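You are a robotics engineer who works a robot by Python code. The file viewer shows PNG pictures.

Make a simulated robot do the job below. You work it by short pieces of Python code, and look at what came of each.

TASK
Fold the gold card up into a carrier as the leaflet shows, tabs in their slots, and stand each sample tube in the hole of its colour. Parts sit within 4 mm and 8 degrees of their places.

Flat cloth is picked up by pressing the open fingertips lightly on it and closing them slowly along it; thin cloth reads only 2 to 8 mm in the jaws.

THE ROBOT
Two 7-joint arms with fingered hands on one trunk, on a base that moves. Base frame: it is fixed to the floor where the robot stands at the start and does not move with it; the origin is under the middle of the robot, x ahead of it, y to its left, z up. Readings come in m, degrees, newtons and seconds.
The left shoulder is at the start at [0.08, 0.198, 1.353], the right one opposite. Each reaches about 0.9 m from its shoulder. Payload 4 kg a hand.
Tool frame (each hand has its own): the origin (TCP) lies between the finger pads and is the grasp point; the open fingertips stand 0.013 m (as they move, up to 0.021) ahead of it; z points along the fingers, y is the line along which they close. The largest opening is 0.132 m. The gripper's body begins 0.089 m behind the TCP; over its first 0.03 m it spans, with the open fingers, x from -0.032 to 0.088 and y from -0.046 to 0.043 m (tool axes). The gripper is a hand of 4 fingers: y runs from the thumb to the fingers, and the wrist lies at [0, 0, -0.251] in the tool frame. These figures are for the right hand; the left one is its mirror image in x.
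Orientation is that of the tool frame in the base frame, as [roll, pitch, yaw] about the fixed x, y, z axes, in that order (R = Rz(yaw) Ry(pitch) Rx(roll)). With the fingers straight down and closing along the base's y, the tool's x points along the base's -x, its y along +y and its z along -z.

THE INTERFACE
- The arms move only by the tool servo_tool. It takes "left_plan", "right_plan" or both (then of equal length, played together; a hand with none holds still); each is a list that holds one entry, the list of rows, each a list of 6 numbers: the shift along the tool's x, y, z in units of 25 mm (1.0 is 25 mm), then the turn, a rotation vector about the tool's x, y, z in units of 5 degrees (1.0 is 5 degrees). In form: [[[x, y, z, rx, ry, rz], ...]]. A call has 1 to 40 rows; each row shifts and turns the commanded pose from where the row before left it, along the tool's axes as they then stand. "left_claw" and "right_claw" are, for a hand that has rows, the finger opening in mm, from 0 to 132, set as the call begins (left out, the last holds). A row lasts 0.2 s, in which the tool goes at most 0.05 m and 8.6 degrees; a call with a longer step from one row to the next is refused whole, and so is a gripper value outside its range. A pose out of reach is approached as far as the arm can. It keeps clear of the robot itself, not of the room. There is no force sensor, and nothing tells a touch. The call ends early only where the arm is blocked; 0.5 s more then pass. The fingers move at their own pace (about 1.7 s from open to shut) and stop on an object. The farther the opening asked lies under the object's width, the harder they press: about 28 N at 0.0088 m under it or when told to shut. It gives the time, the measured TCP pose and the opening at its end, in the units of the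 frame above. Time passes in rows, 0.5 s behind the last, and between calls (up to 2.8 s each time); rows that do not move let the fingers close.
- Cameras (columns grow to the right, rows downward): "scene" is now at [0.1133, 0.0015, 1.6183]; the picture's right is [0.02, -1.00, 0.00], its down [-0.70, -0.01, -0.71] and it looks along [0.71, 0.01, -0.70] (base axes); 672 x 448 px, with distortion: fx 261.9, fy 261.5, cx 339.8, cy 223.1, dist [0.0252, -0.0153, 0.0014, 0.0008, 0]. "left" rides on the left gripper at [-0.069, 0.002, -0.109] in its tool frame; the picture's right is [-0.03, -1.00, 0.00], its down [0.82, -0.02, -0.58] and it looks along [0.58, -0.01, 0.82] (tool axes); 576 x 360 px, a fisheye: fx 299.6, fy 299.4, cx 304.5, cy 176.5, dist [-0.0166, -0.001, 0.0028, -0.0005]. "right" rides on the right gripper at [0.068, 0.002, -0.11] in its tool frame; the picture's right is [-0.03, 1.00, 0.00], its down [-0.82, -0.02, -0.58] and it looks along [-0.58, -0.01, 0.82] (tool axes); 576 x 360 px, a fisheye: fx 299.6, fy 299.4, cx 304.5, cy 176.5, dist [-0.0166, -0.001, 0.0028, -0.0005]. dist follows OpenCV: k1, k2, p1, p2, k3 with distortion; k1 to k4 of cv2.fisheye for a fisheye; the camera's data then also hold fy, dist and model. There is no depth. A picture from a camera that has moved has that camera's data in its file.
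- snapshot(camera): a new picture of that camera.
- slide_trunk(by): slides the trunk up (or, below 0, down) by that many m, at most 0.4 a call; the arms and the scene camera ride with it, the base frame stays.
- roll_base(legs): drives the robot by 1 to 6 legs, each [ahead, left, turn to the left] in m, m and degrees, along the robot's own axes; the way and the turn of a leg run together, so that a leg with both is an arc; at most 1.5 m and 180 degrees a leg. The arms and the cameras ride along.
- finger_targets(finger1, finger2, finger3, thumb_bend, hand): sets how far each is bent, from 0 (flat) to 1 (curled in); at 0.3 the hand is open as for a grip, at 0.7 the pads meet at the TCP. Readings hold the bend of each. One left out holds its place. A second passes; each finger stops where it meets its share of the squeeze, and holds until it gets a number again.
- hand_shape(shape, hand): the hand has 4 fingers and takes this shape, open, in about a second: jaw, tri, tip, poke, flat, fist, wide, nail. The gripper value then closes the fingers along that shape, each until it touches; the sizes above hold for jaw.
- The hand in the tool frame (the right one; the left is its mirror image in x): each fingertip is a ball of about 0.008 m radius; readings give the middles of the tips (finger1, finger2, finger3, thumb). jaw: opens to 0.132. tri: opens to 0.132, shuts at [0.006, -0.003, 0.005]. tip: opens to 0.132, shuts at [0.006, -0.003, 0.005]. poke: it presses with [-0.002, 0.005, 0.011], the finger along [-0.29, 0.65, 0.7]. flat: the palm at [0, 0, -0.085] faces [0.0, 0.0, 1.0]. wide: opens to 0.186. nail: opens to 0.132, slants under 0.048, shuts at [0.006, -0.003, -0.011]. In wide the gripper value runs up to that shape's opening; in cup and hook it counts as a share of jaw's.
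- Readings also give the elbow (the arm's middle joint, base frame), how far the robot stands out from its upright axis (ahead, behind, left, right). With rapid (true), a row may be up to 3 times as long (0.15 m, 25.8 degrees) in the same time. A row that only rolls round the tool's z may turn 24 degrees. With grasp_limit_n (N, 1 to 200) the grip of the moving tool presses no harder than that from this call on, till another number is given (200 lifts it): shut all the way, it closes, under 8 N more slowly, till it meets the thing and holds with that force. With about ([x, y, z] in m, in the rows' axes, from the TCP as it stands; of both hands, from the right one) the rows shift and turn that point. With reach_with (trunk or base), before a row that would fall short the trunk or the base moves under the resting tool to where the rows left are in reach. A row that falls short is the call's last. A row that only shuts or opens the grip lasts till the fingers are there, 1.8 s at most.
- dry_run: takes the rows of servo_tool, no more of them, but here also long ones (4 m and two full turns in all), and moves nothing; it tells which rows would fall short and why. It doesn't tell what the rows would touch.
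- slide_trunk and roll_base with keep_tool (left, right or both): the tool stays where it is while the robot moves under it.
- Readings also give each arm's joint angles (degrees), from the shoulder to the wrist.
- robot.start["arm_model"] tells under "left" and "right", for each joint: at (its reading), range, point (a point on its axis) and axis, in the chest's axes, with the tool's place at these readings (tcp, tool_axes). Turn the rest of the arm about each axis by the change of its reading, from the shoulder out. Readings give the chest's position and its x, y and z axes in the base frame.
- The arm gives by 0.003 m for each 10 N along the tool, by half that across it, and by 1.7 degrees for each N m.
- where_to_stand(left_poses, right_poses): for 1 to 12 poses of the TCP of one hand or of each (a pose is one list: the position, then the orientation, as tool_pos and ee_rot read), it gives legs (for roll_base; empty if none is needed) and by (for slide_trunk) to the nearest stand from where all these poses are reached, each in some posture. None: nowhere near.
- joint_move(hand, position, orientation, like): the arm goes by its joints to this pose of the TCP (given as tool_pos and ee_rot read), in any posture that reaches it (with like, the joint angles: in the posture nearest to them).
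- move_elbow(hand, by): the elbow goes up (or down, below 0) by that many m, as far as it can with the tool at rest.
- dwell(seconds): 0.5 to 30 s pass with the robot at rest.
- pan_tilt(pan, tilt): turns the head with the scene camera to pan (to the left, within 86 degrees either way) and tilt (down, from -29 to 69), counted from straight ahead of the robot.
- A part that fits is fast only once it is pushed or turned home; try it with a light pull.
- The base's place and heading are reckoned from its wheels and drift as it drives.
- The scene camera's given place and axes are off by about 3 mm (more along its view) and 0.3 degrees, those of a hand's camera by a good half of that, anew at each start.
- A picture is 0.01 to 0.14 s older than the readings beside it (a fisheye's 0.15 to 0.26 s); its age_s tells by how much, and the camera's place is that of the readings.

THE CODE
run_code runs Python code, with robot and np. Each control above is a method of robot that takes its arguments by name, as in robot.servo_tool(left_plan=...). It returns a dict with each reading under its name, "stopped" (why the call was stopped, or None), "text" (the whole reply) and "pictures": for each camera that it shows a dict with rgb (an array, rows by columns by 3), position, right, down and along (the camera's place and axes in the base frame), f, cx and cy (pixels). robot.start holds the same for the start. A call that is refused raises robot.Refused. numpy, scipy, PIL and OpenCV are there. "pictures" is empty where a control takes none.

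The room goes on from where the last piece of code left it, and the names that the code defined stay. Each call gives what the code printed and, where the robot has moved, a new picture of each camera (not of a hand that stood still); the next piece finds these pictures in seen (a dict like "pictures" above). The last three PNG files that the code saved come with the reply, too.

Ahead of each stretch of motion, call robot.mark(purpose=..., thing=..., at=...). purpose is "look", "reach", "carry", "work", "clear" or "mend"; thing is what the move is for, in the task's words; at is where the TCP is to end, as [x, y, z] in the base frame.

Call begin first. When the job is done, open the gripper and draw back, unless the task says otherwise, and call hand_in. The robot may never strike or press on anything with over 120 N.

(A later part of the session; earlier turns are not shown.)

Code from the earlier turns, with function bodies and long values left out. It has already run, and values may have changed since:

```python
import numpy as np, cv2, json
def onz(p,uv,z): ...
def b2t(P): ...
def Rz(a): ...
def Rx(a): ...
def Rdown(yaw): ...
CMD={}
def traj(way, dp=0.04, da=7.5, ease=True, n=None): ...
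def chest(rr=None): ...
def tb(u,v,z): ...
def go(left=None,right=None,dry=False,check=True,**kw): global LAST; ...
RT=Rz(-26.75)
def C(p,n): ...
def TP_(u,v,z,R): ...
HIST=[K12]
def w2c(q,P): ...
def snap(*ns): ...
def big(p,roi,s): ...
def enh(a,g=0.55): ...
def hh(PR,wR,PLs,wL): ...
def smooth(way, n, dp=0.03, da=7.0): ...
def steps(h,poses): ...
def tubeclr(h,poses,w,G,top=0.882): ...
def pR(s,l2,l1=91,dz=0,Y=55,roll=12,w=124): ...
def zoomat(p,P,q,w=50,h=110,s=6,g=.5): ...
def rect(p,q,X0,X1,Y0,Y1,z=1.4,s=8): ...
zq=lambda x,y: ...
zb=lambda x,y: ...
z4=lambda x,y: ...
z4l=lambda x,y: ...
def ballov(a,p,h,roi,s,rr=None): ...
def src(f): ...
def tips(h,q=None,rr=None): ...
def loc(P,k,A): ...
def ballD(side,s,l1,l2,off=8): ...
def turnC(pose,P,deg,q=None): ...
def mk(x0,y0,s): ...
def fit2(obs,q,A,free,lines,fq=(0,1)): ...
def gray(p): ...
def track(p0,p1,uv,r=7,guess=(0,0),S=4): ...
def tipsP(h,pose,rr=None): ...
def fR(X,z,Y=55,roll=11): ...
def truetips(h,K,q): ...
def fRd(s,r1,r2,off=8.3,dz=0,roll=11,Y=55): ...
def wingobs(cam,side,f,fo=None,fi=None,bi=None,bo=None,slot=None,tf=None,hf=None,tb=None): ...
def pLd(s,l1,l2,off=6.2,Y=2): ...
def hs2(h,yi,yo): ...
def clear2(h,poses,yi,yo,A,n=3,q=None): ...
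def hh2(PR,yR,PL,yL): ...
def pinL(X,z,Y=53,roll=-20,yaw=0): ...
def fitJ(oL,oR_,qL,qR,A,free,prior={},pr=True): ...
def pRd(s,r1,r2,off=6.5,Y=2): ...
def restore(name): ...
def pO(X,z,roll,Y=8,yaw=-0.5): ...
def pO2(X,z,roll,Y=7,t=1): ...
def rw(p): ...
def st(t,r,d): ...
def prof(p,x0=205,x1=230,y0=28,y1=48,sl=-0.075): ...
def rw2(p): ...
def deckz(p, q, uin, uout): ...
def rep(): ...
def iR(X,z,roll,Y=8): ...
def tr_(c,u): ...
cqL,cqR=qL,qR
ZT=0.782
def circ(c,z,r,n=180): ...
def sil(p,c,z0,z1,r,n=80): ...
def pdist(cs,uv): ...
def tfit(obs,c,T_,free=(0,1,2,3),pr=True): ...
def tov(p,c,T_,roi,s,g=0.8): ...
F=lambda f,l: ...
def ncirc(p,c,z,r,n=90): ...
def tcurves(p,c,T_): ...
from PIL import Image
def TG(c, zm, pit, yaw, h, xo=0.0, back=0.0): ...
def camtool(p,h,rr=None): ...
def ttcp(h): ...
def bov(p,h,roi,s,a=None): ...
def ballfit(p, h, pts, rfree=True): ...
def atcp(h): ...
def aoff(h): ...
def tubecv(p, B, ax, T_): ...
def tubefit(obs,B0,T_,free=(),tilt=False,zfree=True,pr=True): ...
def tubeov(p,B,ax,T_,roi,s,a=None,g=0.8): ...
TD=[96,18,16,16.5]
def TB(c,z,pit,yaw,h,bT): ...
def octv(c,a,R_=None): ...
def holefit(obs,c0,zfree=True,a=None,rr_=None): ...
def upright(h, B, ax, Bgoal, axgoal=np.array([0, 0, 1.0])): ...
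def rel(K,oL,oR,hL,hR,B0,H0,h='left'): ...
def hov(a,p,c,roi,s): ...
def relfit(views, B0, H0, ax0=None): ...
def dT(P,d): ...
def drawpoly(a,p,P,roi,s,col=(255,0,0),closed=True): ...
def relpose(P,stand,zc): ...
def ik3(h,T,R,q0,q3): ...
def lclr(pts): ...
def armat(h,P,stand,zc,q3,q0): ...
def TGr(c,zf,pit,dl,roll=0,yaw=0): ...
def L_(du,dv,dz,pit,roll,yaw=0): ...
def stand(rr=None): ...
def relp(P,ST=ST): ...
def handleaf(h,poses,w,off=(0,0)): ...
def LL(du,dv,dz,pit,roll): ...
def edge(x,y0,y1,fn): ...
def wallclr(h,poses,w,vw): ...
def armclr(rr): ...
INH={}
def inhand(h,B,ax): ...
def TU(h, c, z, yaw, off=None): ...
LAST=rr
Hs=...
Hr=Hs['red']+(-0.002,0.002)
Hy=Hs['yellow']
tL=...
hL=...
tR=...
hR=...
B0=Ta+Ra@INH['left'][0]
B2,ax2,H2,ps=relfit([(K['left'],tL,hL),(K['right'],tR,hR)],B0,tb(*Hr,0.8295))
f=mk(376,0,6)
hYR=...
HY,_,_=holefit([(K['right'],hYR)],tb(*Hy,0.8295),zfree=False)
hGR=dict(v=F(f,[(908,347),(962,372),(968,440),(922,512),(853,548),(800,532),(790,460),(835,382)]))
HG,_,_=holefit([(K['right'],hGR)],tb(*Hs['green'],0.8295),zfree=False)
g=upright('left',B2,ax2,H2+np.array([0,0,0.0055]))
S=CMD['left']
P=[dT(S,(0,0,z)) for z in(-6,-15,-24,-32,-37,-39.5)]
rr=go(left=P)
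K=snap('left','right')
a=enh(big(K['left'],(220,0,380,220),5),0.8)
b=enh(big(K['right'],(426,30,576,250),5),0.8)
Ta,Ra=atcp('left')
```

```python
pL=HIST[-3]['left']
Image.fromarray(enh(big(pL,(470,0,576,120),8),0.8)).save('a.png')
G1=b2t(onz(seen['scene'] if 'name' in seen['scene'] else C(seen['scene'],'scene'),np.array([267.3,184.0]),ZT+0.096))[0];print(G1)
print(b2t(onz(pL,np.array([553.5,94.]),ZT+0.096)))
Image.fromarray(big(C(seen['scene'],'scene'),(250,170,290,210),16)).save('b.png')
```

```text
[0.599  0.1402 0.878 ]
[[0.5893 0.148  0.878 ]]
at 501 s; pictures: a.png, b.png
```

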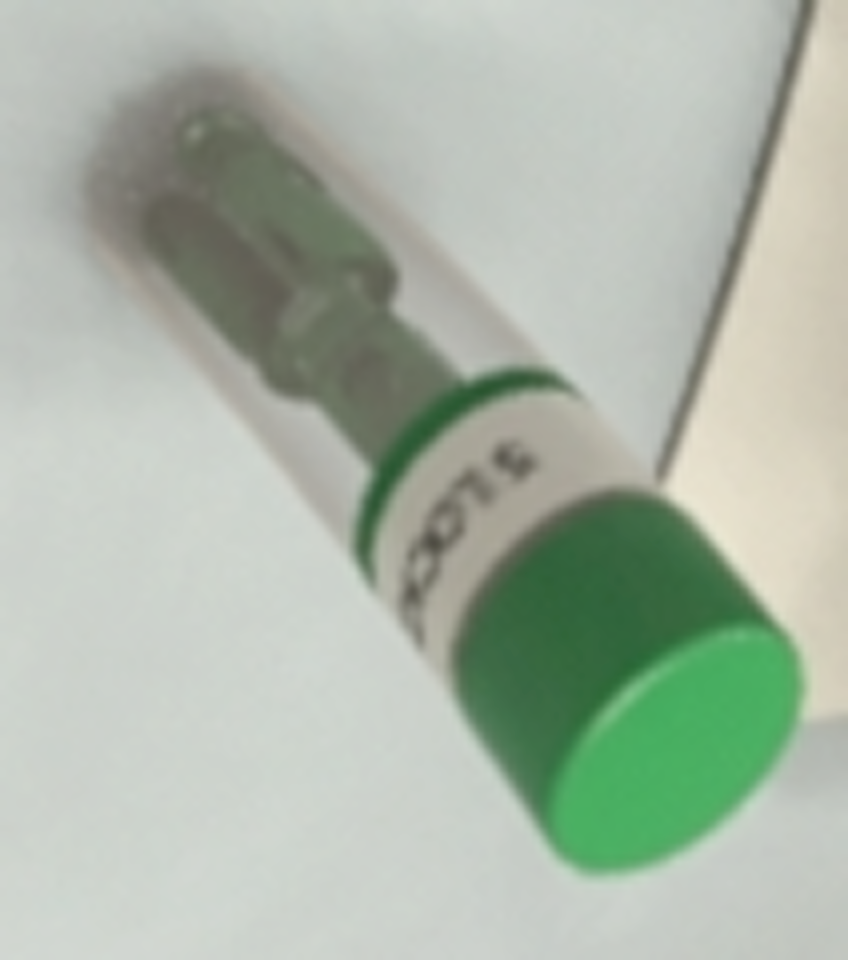

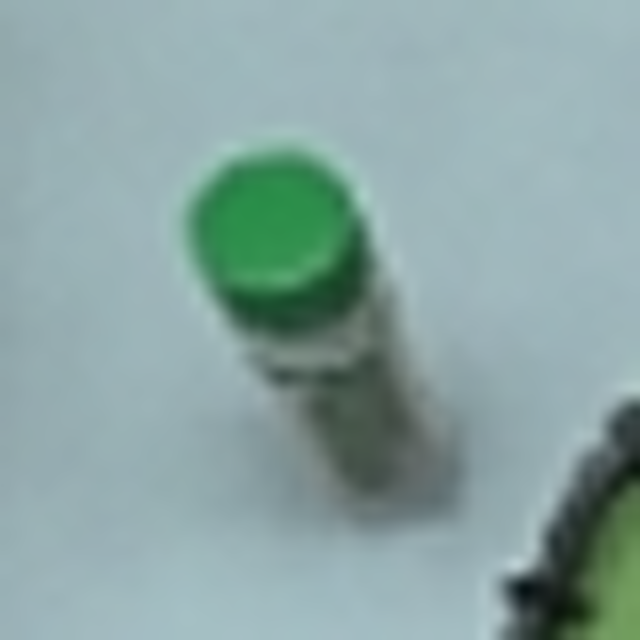

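```python
f=mk(470,0,8)
oG=dict(top=F(f,[(745,626),(800,665),(795,740),(720,825),(610,875),(555,835),(570,765),(650,672)]),body=F(f,[(140,305),(250,432),(350,552),(330,150),(450,270),(570,385)]),cap=F(f,[(490,755),(530,815),(700,535),(750,592)]),capb=F(f,[(455,660),(490,585),(560,515),(630,490)]))
BG,_,_=tubefit([(pL,oG)],tb(0.592,0.144,ZT),TD,zfree=False)
GR=b2t(BG)[:2];LB=np.array([[0.497,0.213,1.047],[0.076,0.213,1.047],[0.498,0.066,0.79]])
AO={h:aoff(h) for h in('left','right')};print({h:(RT.T@v*1000).round(1) for h,v in AO.items()})
def off(P,h): return (P[0]-AO[h],P[1])
gG=off(TG(GR,86,10,-4,'left'),'left');preG=off(TG(GR,86,10,-4,'left',back=42),'left')
S=CMD['left'];upL=dT(S,(0,-4,40))
PL_=[S,S]+smooth([S,upL,dT((preG[0],RT@Rz(-8)@Rx(15)@Rdown(-90)),(80,-15,22)),preG],13,dp=0.022)
yel=b2t(HY)[:2]
PR_=[CMD['right']]*6+smooth([CMD['right'],TU('right',yel+(0.02,0.003),60,14),TU('right',yel,54,15)],9,dp=0.02)
steps('left',PL_);steps('right',PR_);hh(PR_,30,PL_,56)
print('red');tubeclr('left',[(T+AO['left'],R) for T,R in PL_],54,b2t(H2)[:2],top=0.881)
print('blue');tubeclr('left',PL_,54,Hs['blue']);tubeclr('right',PR_+[TU('right',yel,1.5,15)],50,Hs['blue'])
print('green');tubeclr('left',PL_,54,GR);handleaf('left',PL_+[gG],54)
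go(left=PL_+traj([preG,gG],n=4),right=PR_+traj([PR_[-1],TU('right',yel,1.5,15)],n=4),dry=True)
ch=b2t(chest()[0]);q1=np.array(LAST['left_joint angles']);print([(round(q[3]),round(q[4]),round(lclr(pts)),bool(e<1e-3)) for q,e,pts in [armat('left',P,ch[:2],ch[2],25,q1) for P in (preG,gG)]])
```

```text
bottom [0.5882 0.1482 0.782 ] axis [0. 0. 1.] [96.  18.  16.  16.5] rms 0.54
{'left': array([-2.9,  0.5,  3.3]), 'right': array([-1.4, -0.6,  1.9])}
left mm [0, 0, 12, 21, 11, 14, 20, 24, 24, 22, 19, 19, 19, 20, 10] deg [0.0, 0.0, 0.0, 0.0, 0.9, 2.2, 2.2, 2.2, 2.2, 2.2, 1.5, 1.5, 1.5, 1.5, 0.7]
right mm [0, 0, 0, 0, 0, 0, 6, 13, 12, 12, 12, 12, 12, 12, 6] deg [0.0, 0.0, 0.0, 0.0, 0.0, 0.0, 0.3, 0.6, 0.6, 0.6, 0.6, 0.6, 0.6, 0.6, 0.3]
0:f2.8/palm 90 | 1:f2.8/palm 90 | 2:f2.8/palm 89 | 3:f2.7/f2.8 85 | 4:f2.8/f2.8 84 | 5:f2.8/f2.8 94 | 6:f2.8/f2.8 108 | 7:f2.8/f2.8 122 | 8:f2.8/f1.8 136 | 9:f2.8/f1.8 148 | 10:f2.8/f1.8 156 | 11:f2.8/f1.8 164 | 12:f2.8/f1.8 174 | 13:f2.8/f1.8 182 | 14:f2.8/f1.8 186
red
['f3.0 9', 'f3.0 9', 'f3.0 9', 'f2.0 20', 'f1.0 25', 'f1.0 26', 'f1.0 28', 'f1.0 36', 'f1.0 48', 'f1.0 62', 'f1.0 76', 'f1.0 89', 'f1.0 104', 'f1.3 118', 'f1.4 125']
blue
['f2.5 32', 'f2.5 32', 'f2.4 33', 'f2.1 41', 'f2.0 48', 'f2.0 61', 'f2.0 81', 'f2.0 105', 'f2.1 128', 'f2.2 149', 'f1.3 166', 'f1.4 182', 'f1.4 198', 'f1.4 213', 'f1.5 221']
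['f2.0 56', 'f2.0 56', 'f2.0 56', 'f2.0 56', 'f2.0 56', 'f2.0 56', 'f2.0 53', 'f2.0 49', 'f2.0 46', 'f2.0 45', 'f2.0 46', 'f2.0 47', 'f2.0 51', 'f3.0 43', 'f3.0 40', 'f3.0 20']
green
['th.6 120', 'th.6 120', 'th.5 123', 'th.4 126', 'th.3 127', 'th.2 119', 'th.0 103', 'th.0 84', 'th.0 66', 'th.0 51', 'th.0 41', 'th.0 33', 'th.0 26', 'th.0 23', 'th.0 24']
['th.8 216', 'th.8 216', 'th.8 219', 'th.8 221', 'th.8 221', 'th.7 211', 'th.6 193', 'f3.8 171', 'f3.8 146', 'f3.8 124', 'f3.8 105', 'f3.8 86', 'f3.8 66', 'f3.8 47', 'f3.8 37', 'th.8 35']
every row is in reach
left fingertips at the last pose, as now bent (base frame): [[1.062, -0.399, 0.861], [1.09, -0.375, 0.867], [1.057, -0.355, 0.867], [1.054, -0.394, 0.861]]
right fingertips at the last pose, as now bent (base frame): [[1.26, -0.609, 0.859], [1.268, -0.575, 0.869], [1.29, -0.58, 0.869], [1.283, -0.614, 0.858]]
[(85, 134, 123, True), (78, 141, 97, True)]
at 501 s; pictures: scene
```

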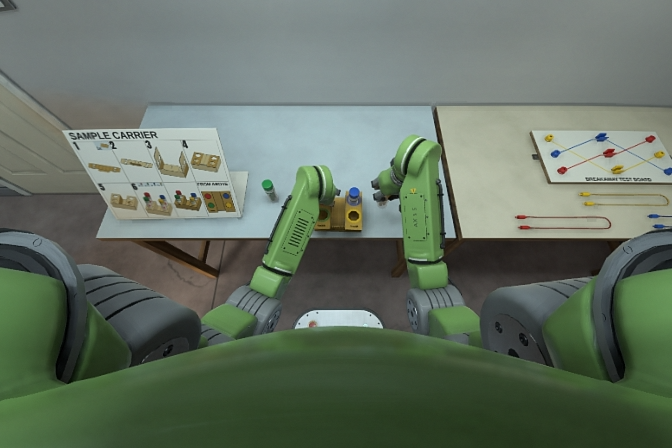

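```python
robot.mark(purpose='clear',thing='red sample tube',at=[float(x) for x in upL[0]])
rr=go(left=[S,S,S]+traj([S,upL],n=3),left_claw=54)
print(rr['left_fingertips']);assert min(abs(t[1]) for t in rr['left_fingertips'])>0.03
PL_=smooth([upL,dT((preG[0],RT@Rz(-8)@Rx(15)@Rdown(-90)),(85,-15,16)),preG],10,dp=0.022)
PR_=[CMD['right']]+smooth([CMD['right'],TU('right',yel+(0.02,0.003),60,14),TU('right',yel,54,15)],9,dp=0.02)
hh(PR_,30,PL_,56);tubeclr('left',PL_,54,b2t(H2)[:2],top=0.881);tubeclr('left',PL_,54,GR)
robot.mark(purpose='carry',thing='yellow sample tube to the yellow hole (left hand goes to the green tube)',at=[float(x) for x in TU('right',yel,1.5,15)[0]])
rr=go(left=PL_,right=PR_)
K=snap()
Image.fromarray(enh(big(K['right'],(200,0,420,220),5),0.8)).save('a.png')
Image.fromarray(enh(big(K['left'],(230,10,390,200),6),0.8)).save('b.png')
```

```text
t 503.2 stopped None
  left pos [ 1.2084 -0.5003  0.9027] err mm [ 1.1  1.3 -2.6] deg [-0.1  0.   0. ] w 0.0545 q [-23.5, -9.6, 27.6, 94.9, 135.5, 110.9, 59.8]
  right pos [ 1.3712 -0.6062  0.9314] err mm [0.3 1.5 1.2] deg [0.1 0.2 0.1] w 0.0093 q [-6.8, -10.9, 30.6, 100.4, 133.8, 132.2, 39.2]
NOTE ["left joints allow a turn about the tool's z of: [240.0, -110.0]"]
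[[-0.0172, 0.0339, 0.0048], [0.0182, 0.0352, 0.004], [0.019, -0.0352, 0.0052], [-0.0182, -0.0346, 0.0054]]
0:f2.8/f2.8 92 | 1:f2.8/f2.8 107 | 2:f2.8/f2.8 118 | 3:f2.8/f1.8 129 | 4:f2.8/f1.8 139 | 5:f2.8/f1.8 149 | 6:f2.8/f1.8 160 | 7:f2.8/f1.8 171 | 8:f2.8/f1.8 181 | 9:f2.8/f1.8 186
['f1.0 20', 'f1.0 19', 'f1.0 25', 'f1.0 35', 'f1.0 48', 'f1.0 63', 'f1.0 79', 'f1.1 96', 'f1.3 113', 'f1.4 121']
['th.3 119', 'th.1 102', 'th.0 85', 'th.0 68', 'th.0 53', 'th.0 40', 'th.0 30', 'th.0 24', 'th.0 22', 'th.0 24']
t 505.9 stopped None
  left pos [ 1.0629 -0.3887  0.9089] err mm [ 1.3 -0.7 -2.1] deg [-0.1  0.1 -0.1] w 0.0545 q [5.5, 0.5, 32.4, 79.8, 135.4, 129.0, 34.5]
  right pos [ 1.2732 -0.5965  0.9217] err mm [-2.3 -1.   0.6] deg [-0.2  0.2  0.5] w 0.009 q [-22.4, -11.9, 28.6, 102.3, 131.9, 130.5, 49.6]
NOTE ["left joints allow a turn about the tool's z of: [210.0, -140.0]", "right joints allow a turn about the tool's z of: [120.0, -230.0]"]
at 506 s; pictures: scene, right, left, a.png, b.png
```

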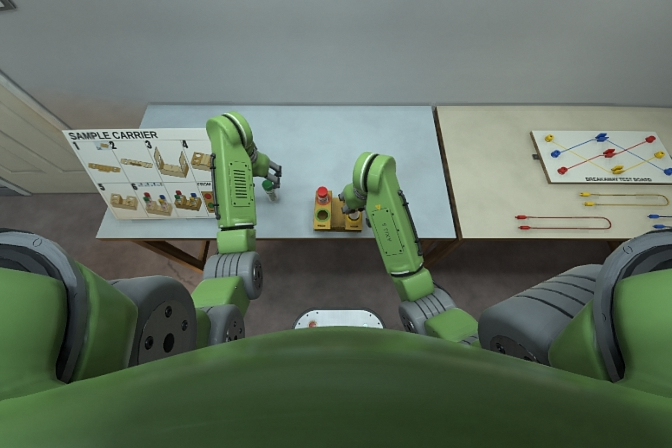

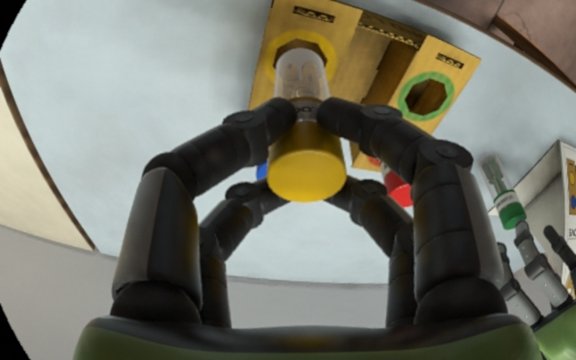

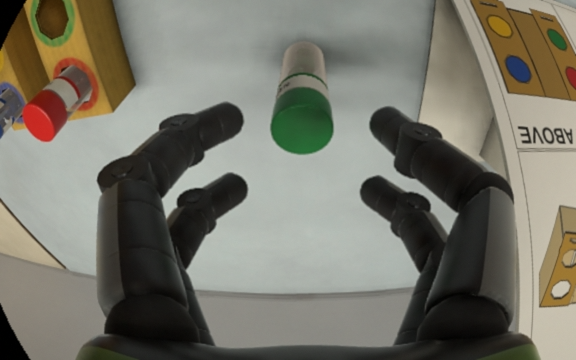

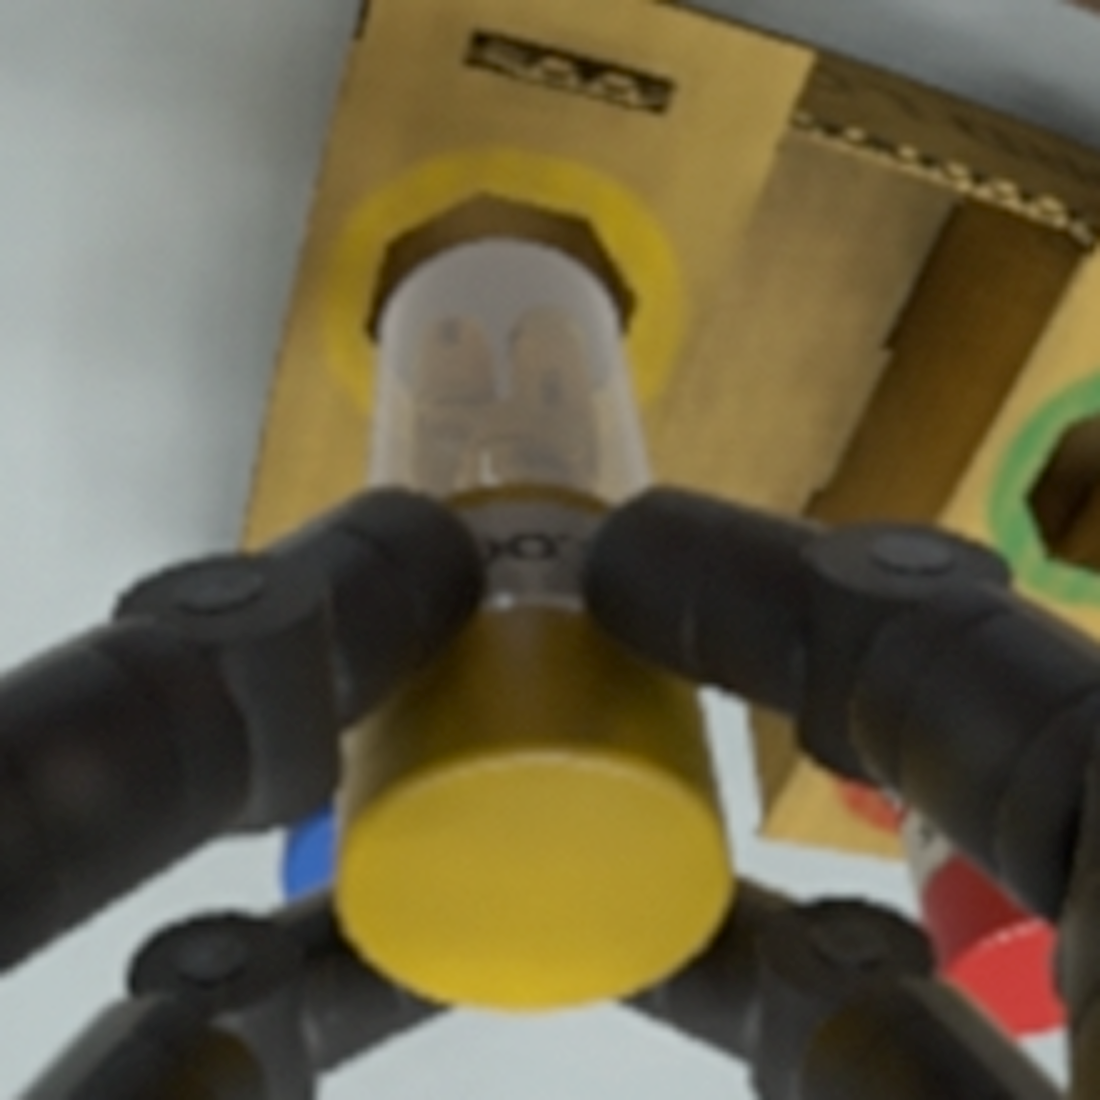

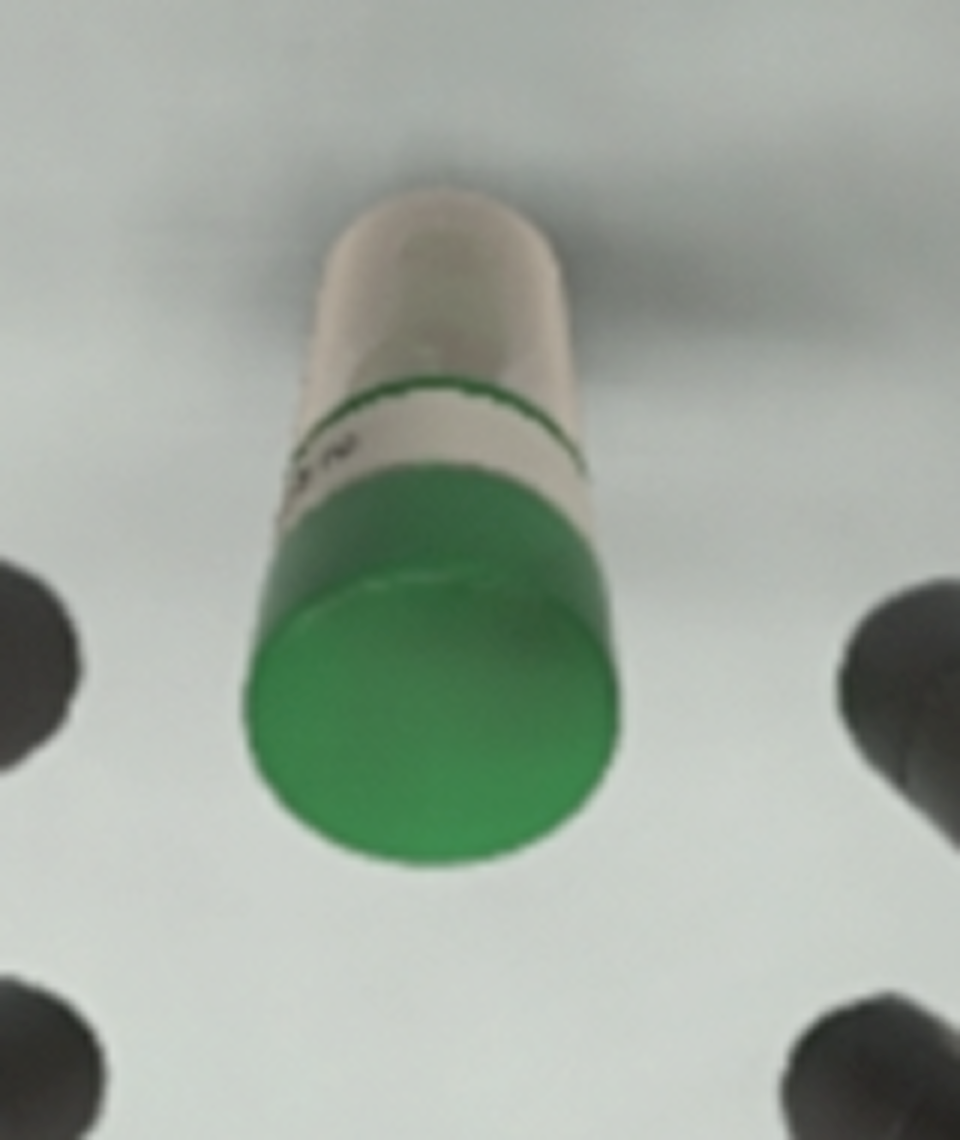

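```python
f=mk(200,0,5)
tR=dict(bot=F(f,[(395,295),(440,254),(500,238),(560,250),(605,288)]),body=F(f,[(379,350),(374,420),(369,480),(625,345),(640,420),(653,480)]),
 capb=F(f,[(490,610),(530,606),(575,610)]),cap=F(f,[(342,770),(336,850),(708,740),(728,830)]),
 top=F(f,[(335,890),(365,952),(440,997),(535,1013),(630,996),(705,948),(735,880),(530,755),(435,775),(625,768)]))
hR=dict(ring=F(f,[(325,310),(345,232),(410,168),(500,146),(590,165),(655,220),(685,305),(672,370),(345,385)]),v=F(f,[(388,242),(485,192),(588,220),(638,300),(365,333)]))
Ta,Ra=atcp('right');B0=Ta+Ra@INH['right'][0]
B2,ax2,H2y,ps=relfit([(K['right'],tR,hR)],B0,HY)
holefit([(K['right'],hR)],HY,zfree=False);holefit([(K['right'],hR)],HY,a=34.5,rr_=24.9)
a=hov(tubeov(ps[0],B2,ax2,TD,(240,5,360,125),7),ps[0],H2y,(240,5,360,125),7)
f=mk(230,10,6)
oG=dict(bot=F(f,[(345,232),(385,197),(440,186),(500,198),(543,235)]),body=F(f,[(318,300),(302,400),(280,515),(568,300),(580,400),(593,515)]),
 capb=F(f,[(310,515),(365,475),(440,463),(510,477),(565,520)]),cap=F(f,[(268,590),(250,665),(606,590),(618,670)]),
 top=F(f,[(243,715),(270,790),(340,848),(433,867),(525,848),(595,790),(622,720),(435,573),(340,590),(530,590)]))
BG,axG,_=tubefit([(K['left'],oG)],BG,TD)
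b=tubeov(K['left'],BG,axG,TD,(245,35,365,155),7)
Image.fromarray(np.hstack([a,b])).save('a.png')
Ta,Ra=atcp('left');print('ball mid - green foot',(RT.T@(Ta+Ra@np.array([0,0,0.005])-BG)*1000).round(1))
```

```text
tube bottom - hole [0.1 0.9 7.5] axis [-0.005 -0.033  0.999] hole [0.8739 0.0539 0.8289] cam shift [] rms 0.40
hole [0.874  0.0535 0.8295] flats 34.3 ring 24.8 rms 0.46
hole [0.8739 0.054  0.8285] flats 34.5 ring 24.9 rms 0.46
bottom [0.5905 0.1469 0.7822] axis [0. 0. 1.] [96.  18.  16.  16.5] rms 0.48
ball mid - green foot [ -1.9  -6.1 124.3]
at 506 s; pictures: a.png
```

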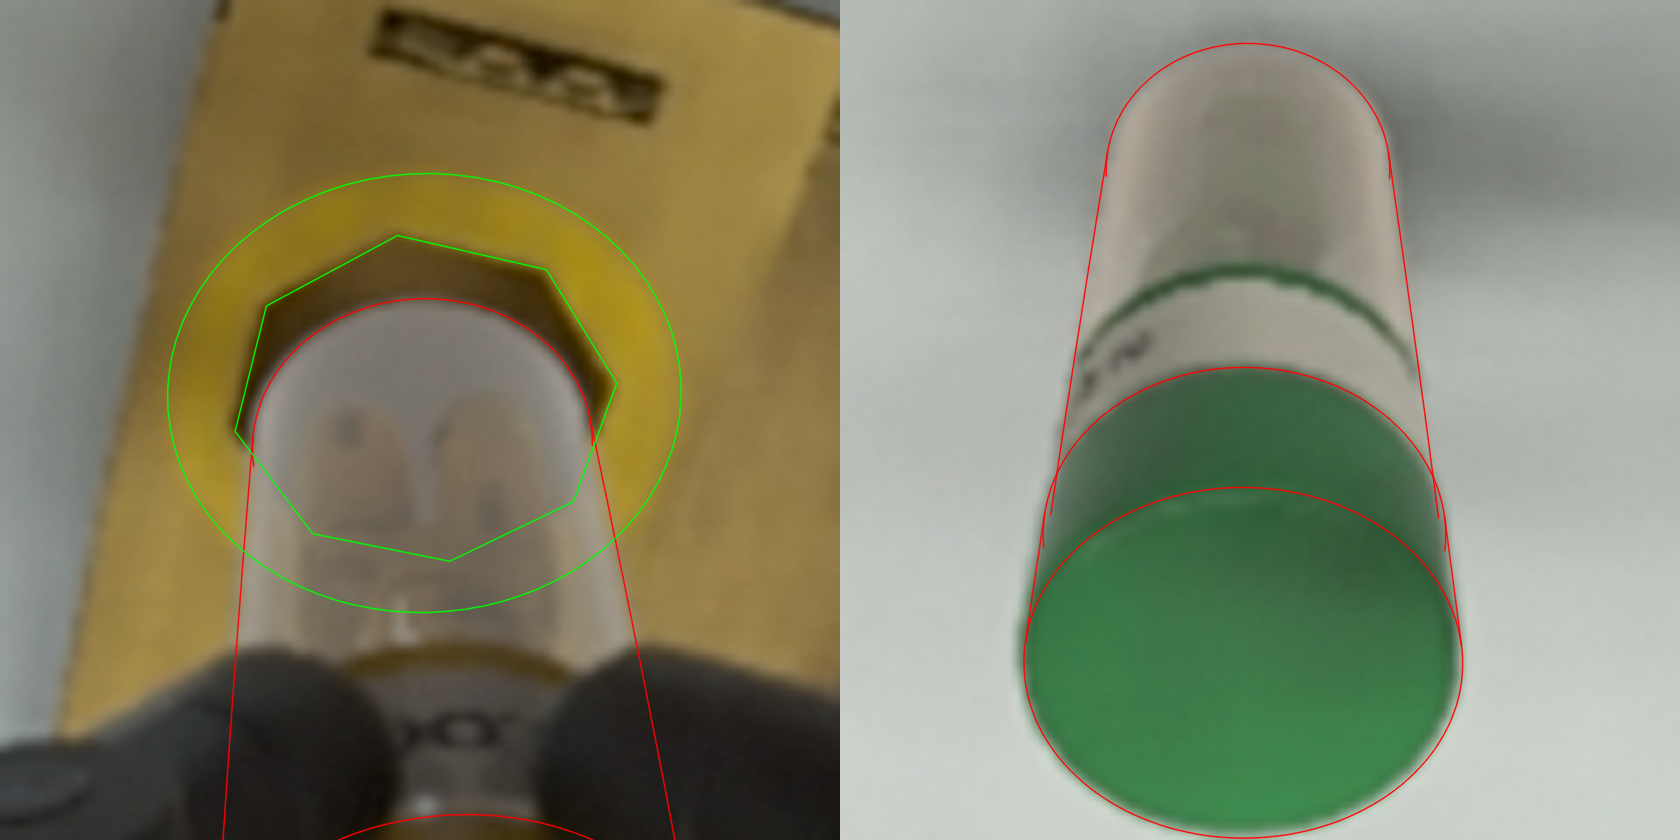

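```python
g=upright('right',B2,ax2,H2y+np.array([0,0,0.006]))
PR_=[dT(g,(0,0,z)) for z in(0,-2,-4.5,-7,-9.5,-12)]
AO['left']=aoff('left');GR=b2t(BG)[:2]
gG=off(TG(GR,86.5,10,-4,'left'),'left')
PL_=traj([CMD['left'],gG],n=6)
steps('right',PR_);steps('left',PL_)
rr=go(left=PL_,right=PR_,left_claw=46)
print(rr['right_fingertips'])
K=snap('left','right')
a=enh(big(K['right'],(220,0,380,220),5),0.8);b=tubeov(K['left'],BG,axG,TD,(230,10,390,230),5)
Image.fromarray(np.hstack([a,b])).save('a.png')
Ta,Ra=atcp('left');print('ball mid - green foot',(RT.T@(Ta+Ra@np.array([0,0,0.005])-BG)*1000).round(1))
```

```text
right mm [2, 2, 2, 3, 2, 3] deg [1.9, 0.0, 0.0, 0.0, 0.0, 0.0]
left mm [4, 8, 8, 8, 8, 4] deg [0.0, 0.0, 0.0, 0.0, 0.0, 0.0]
t 507.6 stopped None
  left pos [ 1.0657 -0.3845  0.8713] err mm [-0.3 -1.1 -1.8] deg [-0.1  0.1 -0.1] w 0.0452 q [5.2, 2.6, 26.7, 77.6, 140.8, 119.7, 40.2]
  right pos [ 1.2761 -0.5935  0.9094] err mm [-0.5  0.5  1.7] deg [-0.  -0.1  0.3] w 0.0092 q [-21.6, -10.7, 27.1, 100.4, 133.8, 129.2, 50.1]
NOTE ["left joints allow a turn about the tool's z of: [220.0, -130.0]", "right joints allow a turn about the tool's z of: [120.0, -230.0]"]
[[0.018, 0.0113, 0.0054], [-0.0178, 0.0114, 0.0046], [-0.0175, -0.0109, 0.004], [0.0181, -0.0109, 0.0052]]
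ball mid - green foot [-1.2 -1.1 85.9]
at 508 s; pictures: scene, right, left, a.png
```

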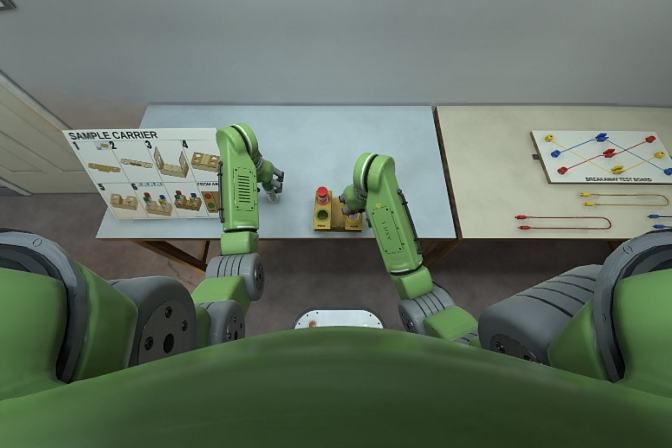

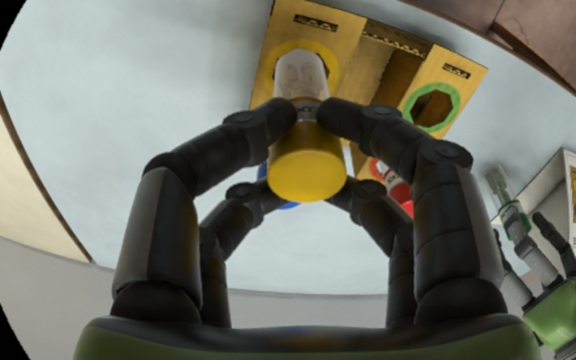

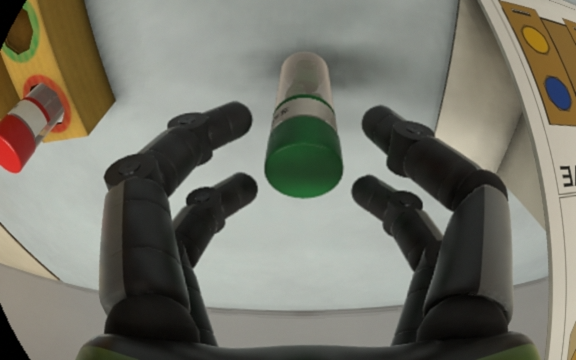

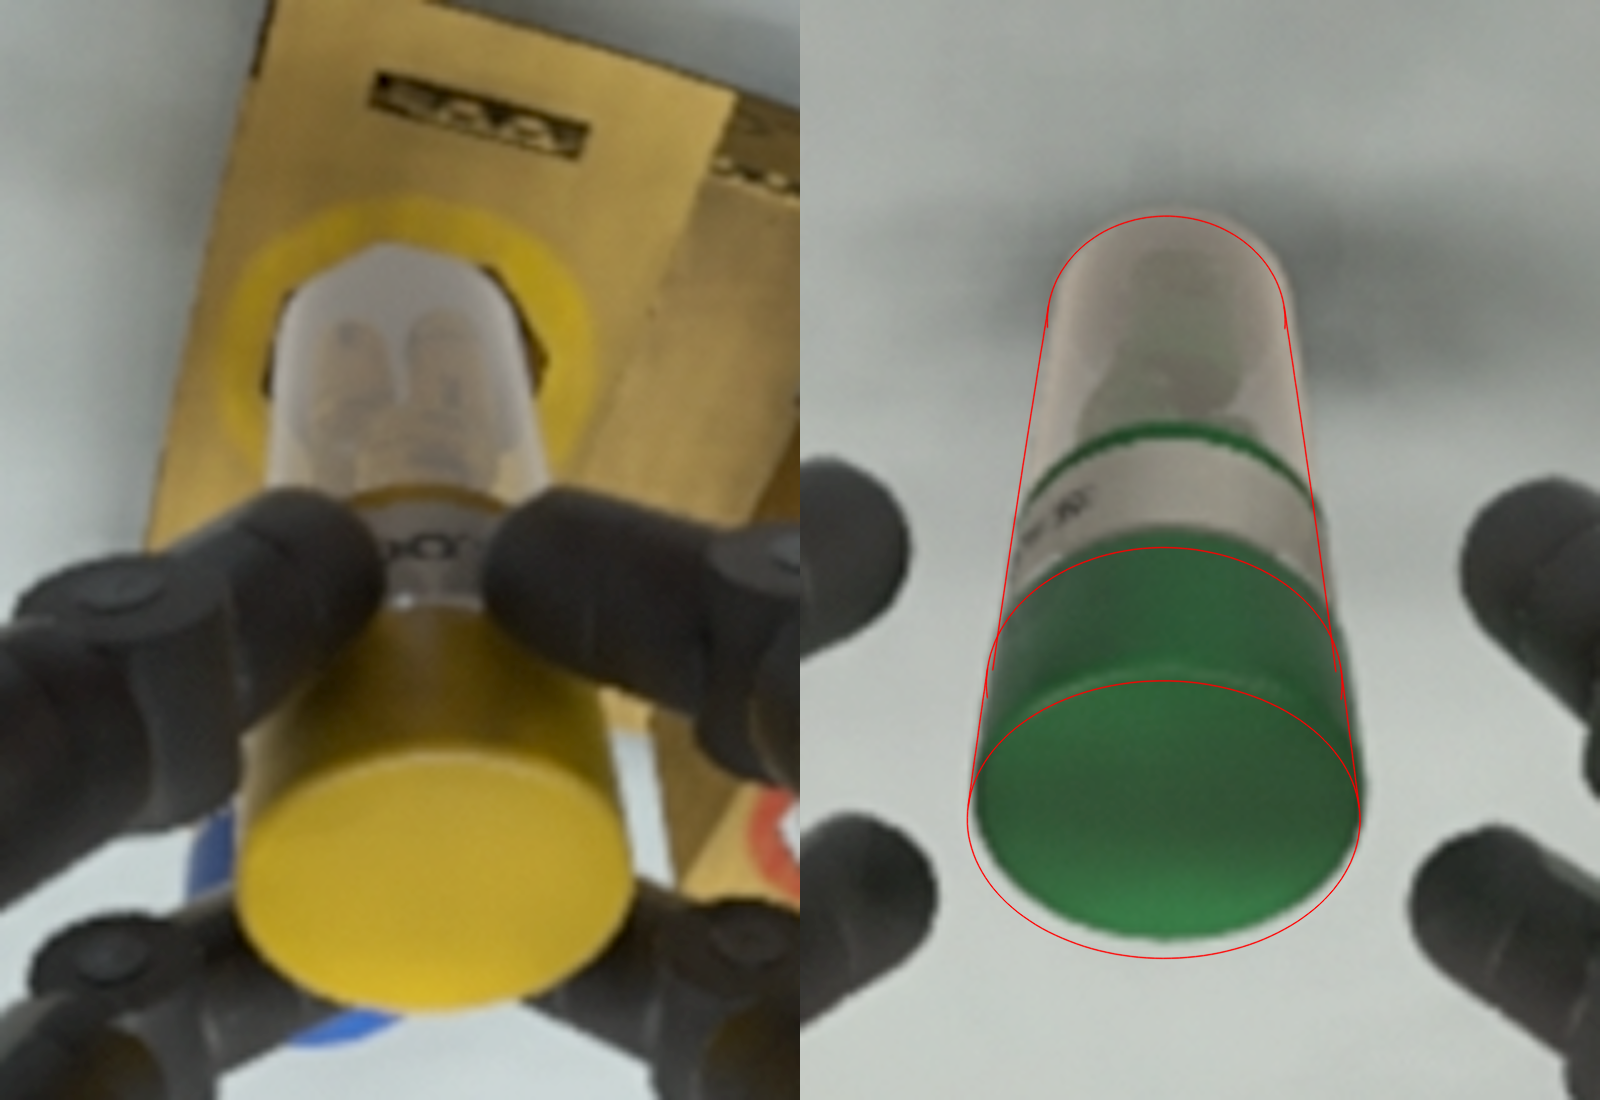

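```python
f=mk(220,0,5)
tR=dict(body=F(f,[(277,350),(272,420),(268,480),(525,345),(540,420),(552,480)]),capb=F(f,[(390,611),(430,607),(475,611)]),cap=F(f,[(242,770),(236,850),(608,740),(628,830)]),
 top=F(f,[(235,890),(265,952),(340,997),(435,1013),(530,996),(605,948),(636,880),(430,755),(335,775),(525,768)]),bot=F(f,[(295,297),(505,290)]))
hR=dict(ring=F(f,[(218,365),(240,283),(305,218),(405,196),(500,215),(570,275),(598,360),(585,425),(240,445)]),v=F(f,[(285,293),(385,243),(495,268),(549,360),(262,390)]))
B3,ax3,H3,ps=relfit([(K['right'],tR,hR)],B2-np.array([0,0,0.0135]),H2y)
f=mk(230-160,10,5)
oG=dict(bot=F(f,[(1075,255),(1115,220),(1170,208),(1230,220),(1275,262)]),body=F(f,[(1047,330),(1030,440),(1008,570),(1298,330),(1313,440),(1330,570)]),
 capb=F(f,[(1040,585),(1100,540),(1170,526),(1245,541),(1305,590)]),cap=F(f,[(994,660),(977,750),(1349,660),(1364,750)]),
 top=F(f,[(974,800),(1005,872),(1080,923),(1170,940),(1260,922),(1335,868),(1367,795),(1170,666),(1075,685),(1265,685)]))
BG,axG,_=tubefit([(K['left'],oG)],BG,TD)
Ta,Ra=atcp('left');eG=RT.T@(Ta+Ra@np.array([0,0,0.005])-BG)*1000;print('ball mid - green foot',eG.round(1))
```

```text
tube bottom - hole [ 0.7 -0.4 -5.8] axis [-0.005 -0.002  1.   ] hole [0.8733 0.0529 0.8282] cam shift [] rms 0.45
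bottom [0.5898 0.1464 0.7806] axis [0. 0. 1.] [96.  18.  16.  16.5] rms 0.71
ball mid - green foot [-0.5 -0.5 87.5]
at 508 s; pictures: none, as the robot has not moved
```

```python
S=CMD['right']
PR_=[dT(S,(-0.4,0.2,z)) for z in(-6,-15,-24,-31,-36,-38.5)]
PL_=[dT(CMD['left'],(0.6,0.3,-1))]*6
rr=go(left=PL_,right=PR_,left_claw=0,grasp_limit_n=12)
print(rr['left_fingertips']);print(rr['right_fingertips'])
K=snap('left','right')
a=enh(big(K['right'],(220,0,380,220),5),0.8);b=enh(big(K['left'],(230,10,390,230),5),0.8)
Image.fromarray(np.hstack([a,b])).save('a.png')
```

```text
t 509.3 stopped None
  left pos [ 1.0679 -0.384   0.8702] err mm [ 1.2 -0.6 -1.9] deg [-0.1  0.1 -0.1] w 0.0119 q [5.0, 2.8, 26.5, 77.4, 141.0, 119.4, 40.5]
  right pos [ 1.2763 -0.5928  0.87  ] err mm [-0.   0.8  0.8] deg [ 0.1 -0.1  0.2] w 0.0091 q [-21.7, -9.5, 21.6, 98.4, 139.8, 119.3, 56.2]
NOTE ["left joints allow a turn about the tool's z of: [220.0, -130.0]", "right joints allow a turn about the tool's z of: [110.0, -230.0]"]
[[-0.0174, 0.0147, 0.0053], [0.0172, 0.0121, 0.0043], [0.0182, -0.0105, 0.0052], [-0.0193, -0.0137, 0.0049]]
[[0.018, 0.0113, 0.0054], [-0.0178, 0.0114, 0.0046], [-0.0175, -0.0109, 0.004], [0.0181, -0.0109, 0.0052]]
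at 509 s; pictures: scene, right, left, a.png
```

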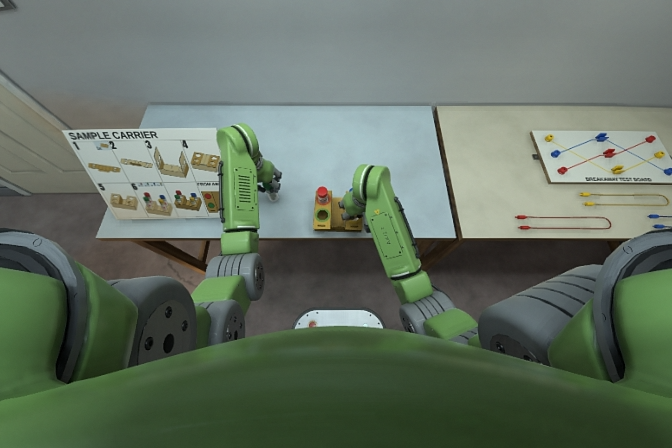

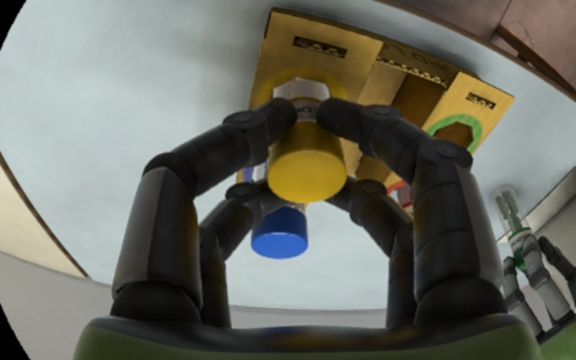

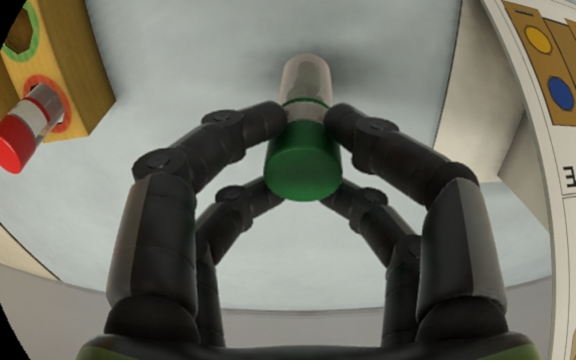

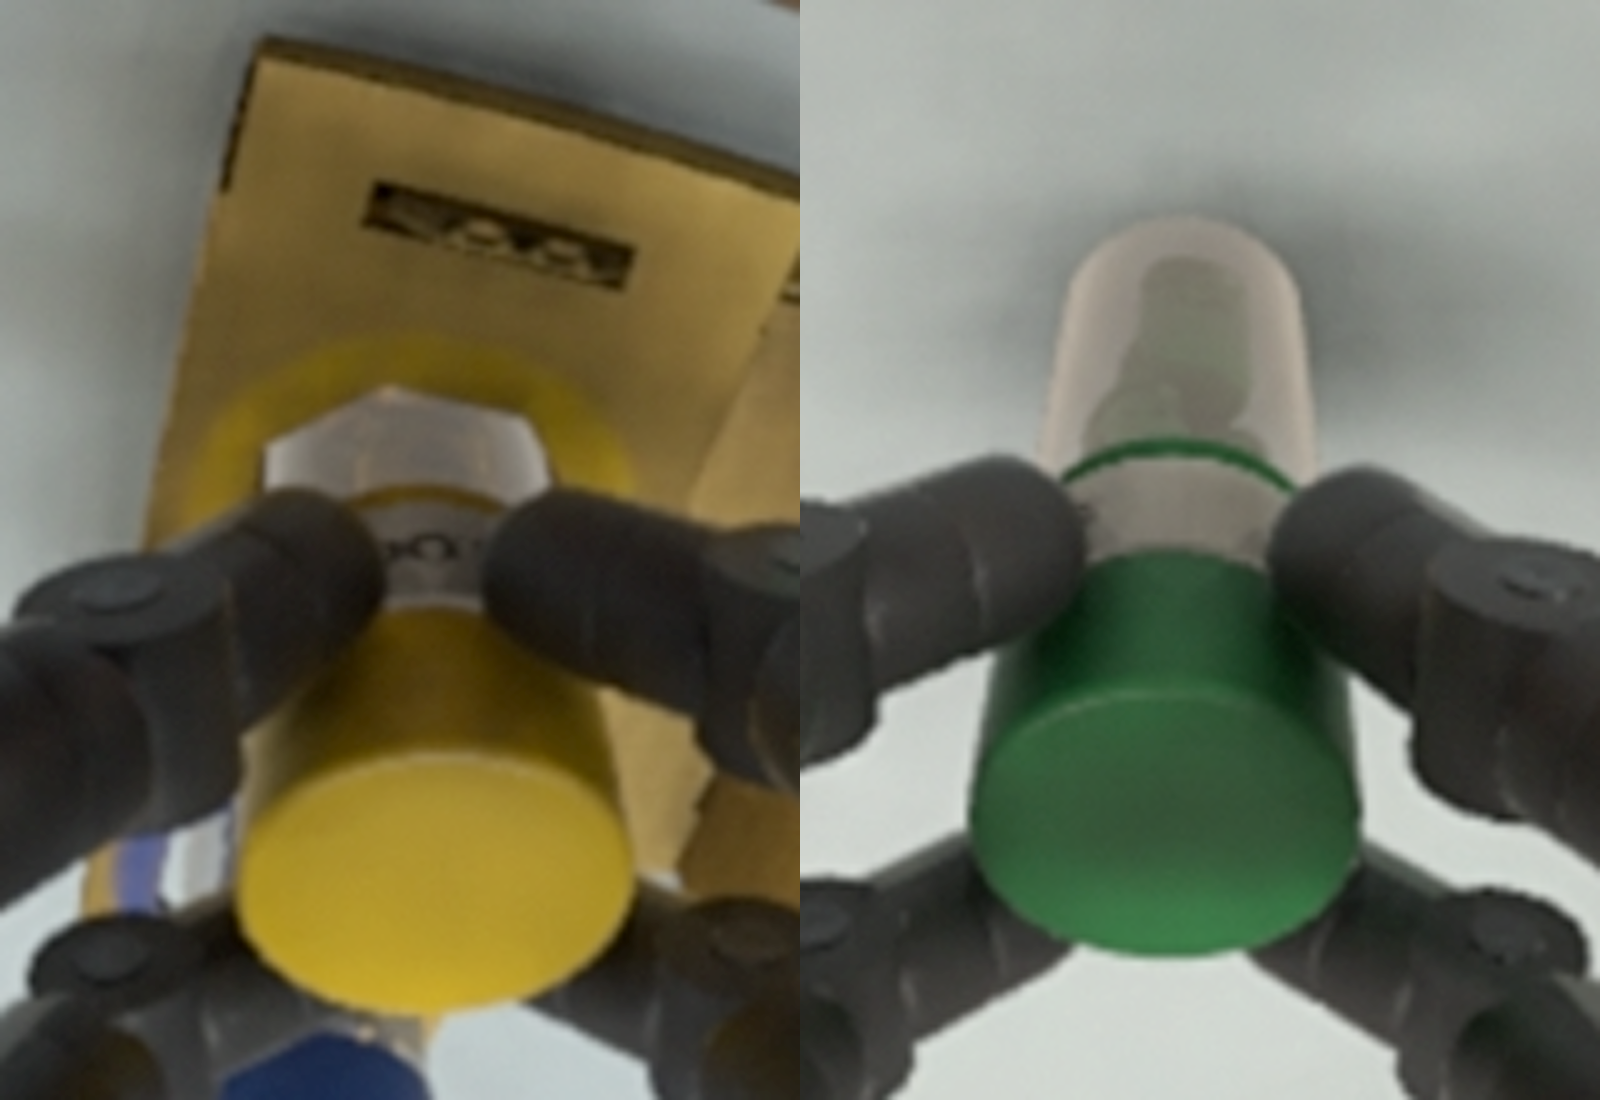

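```python
f=mk(230-160,10,5)
oG=dict(bot=F(f,[(1085,262),(1125,226),(1183,215),(1240,227),(1285,268)]),body=F(f,[(1058,330),(1046,400),(1038,460),(1306,330),(1313,400),(1319,460)]),
 capb=F(f,[(1110,562),(1175,549),(1240,562)]),cap=F(f,[(990,690),(974,770),(1347,690),(1360,780)]),
 top=F(f,[(969,820),(1000,890),(1075,941),(1166,958),(1257,941),(1332,888),(1363,818),(1166,692),(1070,710),(1262,712)]))
BG,axG,_=tubefit([(K['left'],oG)],BG,TD,tilt=True);inhand('left',BG,axG)
AO={h:aoff(h) for h in('left','right')}
grn=b2t(HG)[:2]+(-0.0015,0.0035);print(grn, b2t(H2)[:2]+(-0.0013,-0.0585))
grn=(grn+b2t(H2)[:2]+(-0.0013,-0.0585))/2
S=CMD['right'];upR=dT(S,(0,-3,42))
c0=b2t(BG)[:2]
robot.mark(purpose='clear',thing='yellow sample tube',at=[float(x) for x in upR[0]])
upG=TU('left',c0+(0.004,-0.002),38,-4)
PRa=[S,S,S]+traj([S,upR],n=3);PLa=[CMD['left']]*2+traj([CMD['left'],upG],n=4)
tubeclr('right',PRa,52,Hs['blue'],top=0.881)
rr=go(left=PLa,right=PRa,right_claw=52)
print(rr['right_fingertips']);assert min(abs(t[1]) for t in rr['right_fingertips'])>0.03
asideR=TP_(1.0,0.10,0.94,Rz(6)@Rx(8)@Rdown(90))
PR_=smooth([upR,dT(upR,(40,8,18)),asideR],10,dp=0.02)
PL_=smooth([upG,TU('left',(0.635,0.112),61,-8),TU('left',grn+(-0.05,0.004),62,-13),TU('left',grn,54,-15)],10,dp=0.025)
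steps('left',PL_);steps('right',PR_);hh(PR_,52,PL_,30)
print([(w2c(cqL,T+AO['left']+R@INH['left'][0])).round(0).tolist() for T,R in PL_])
tubeclr('left',PL_+[TU('left',grn,1.5,-15)],50,b2t(H2)[:2],top=0.881);tubeclr('right',PR_,52,Hs['blue'],top=0.881);tubeclr('right',PR_,52,yel,top=0.881)
K=snap('left');Image.fromarray(enh(big(K['left'],(230,10,390,230),5),0.8)).save('a.png')
```

```text
bottom [0.5902 0.1484 0.7801] axis [0.023 0.013 1.   ] [96.  18.  16.  16.5] rms 0.53
left foot in tool [-13.9  -0.9  90.4] axis [10.7  1.3]
[0.7696 0.0587] [0.7695 0.0615]
['f3.0 19', 'f3.0 19', 'f3.0 19', 'f3.0 19', 'f3.0 26', 'f3.0 33']
t 511.9 stopped None
  left pos [ 1.0671 -0.3879  0.9104] err mm [ 0.2 -0.8 -1.5] deg [-0.1  0.2  0. ] w 0.011 q [5.8, 1.0, 31.9, 79.9, 137.1, 128.5, 35.0]
  right pos [ 1.2741 -0.598   0.9117] err mm [-0.9 -1.7  0.5] deg [ 0.1 -0.1  0.3] w 0.0527 q [-21.9, -11.2, 27.7, 101.0, 133.0, 130.3, 49.7]
NOTE ["left joints allow a turn about the tool's z of: [210.0, -140.0]", "right joints allow a turn about the tool's z of: [120.0, -230.0]"]
[[0.0183, 0.0344, 0.0055], [-0.0177, 0.0343, 0.0049], [-0.0175, -0.0346, 0.0048], [0.018, -0.0337, 0.0047]]
left mm [12, 24, 22, 22, 24, 24, 22, 22, 23, 12] deg [0.8, 1.6, 1.6, 1.2, 1.2, 1.2, 1.2, 1.0, 0.9, 0.5]
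right mm [8, 16, 15, 15, 15, 15, 16, 16, 16, 8] deg [0.0, 0.0, 0.0, 1.1, 1.8, 1.8, 1.8, 1.8, 1.8, 0.9]
0:f2.8/f1.8 181 | 1:f2.8/f1.8 176 | 2:f2.8/f1.8 171 | 3:f2.8/f2.8 163 | 4:f2.8/f2.8 153 | 5:f2.8/f2.8 145 | 6:f2.8/f2.8 139 | 7:f2.8/f2.8 134 | 8:f1.8/f2.8 126 | 9:f1.8/f2.8 122
[[-220.0, 50.0, 44.0], [-204.0, 37.0, 55.0], [-187.0, 24.0, 60.0], [-168.0, 11.0, 61.0], [-148.0, -1.0, 61.0], [-127.0, -12.0, 61.0], [-106.0, -21.0, 61.0], [-85.0, -25.0, 60.0], [-62.0, -26.0, 56.0], [-51.0, -25.0, 54.0]]
['f1.3 115', 'f2.0 105', 'f2.0 91', 'f2.0 77', 'f2.0 65', 'f2.0 58', 'f2.0 56', 'f2.0 55', 'f3.0 52', 'f3.0 45', 'f3.0 21']
['f3.0 38', 'f2.0 48', 'f2.0 49', 'f2.0 49', 'f2.0 50', 'f2.0 54', 'f2.0 60', 'f2.0 68', 'f2.0 78', 'f2.0 84']
['f1.0 23', 'f1.0 27', 'f1.0 31', 'f1.0 35', 'f1.0 40', 'f1.0 48', 'f1.0 58', 'f1.0 69', 'f1.0 82', 'f1.0 89']
at 512 s; pictures: scene, right, left, a.png
```

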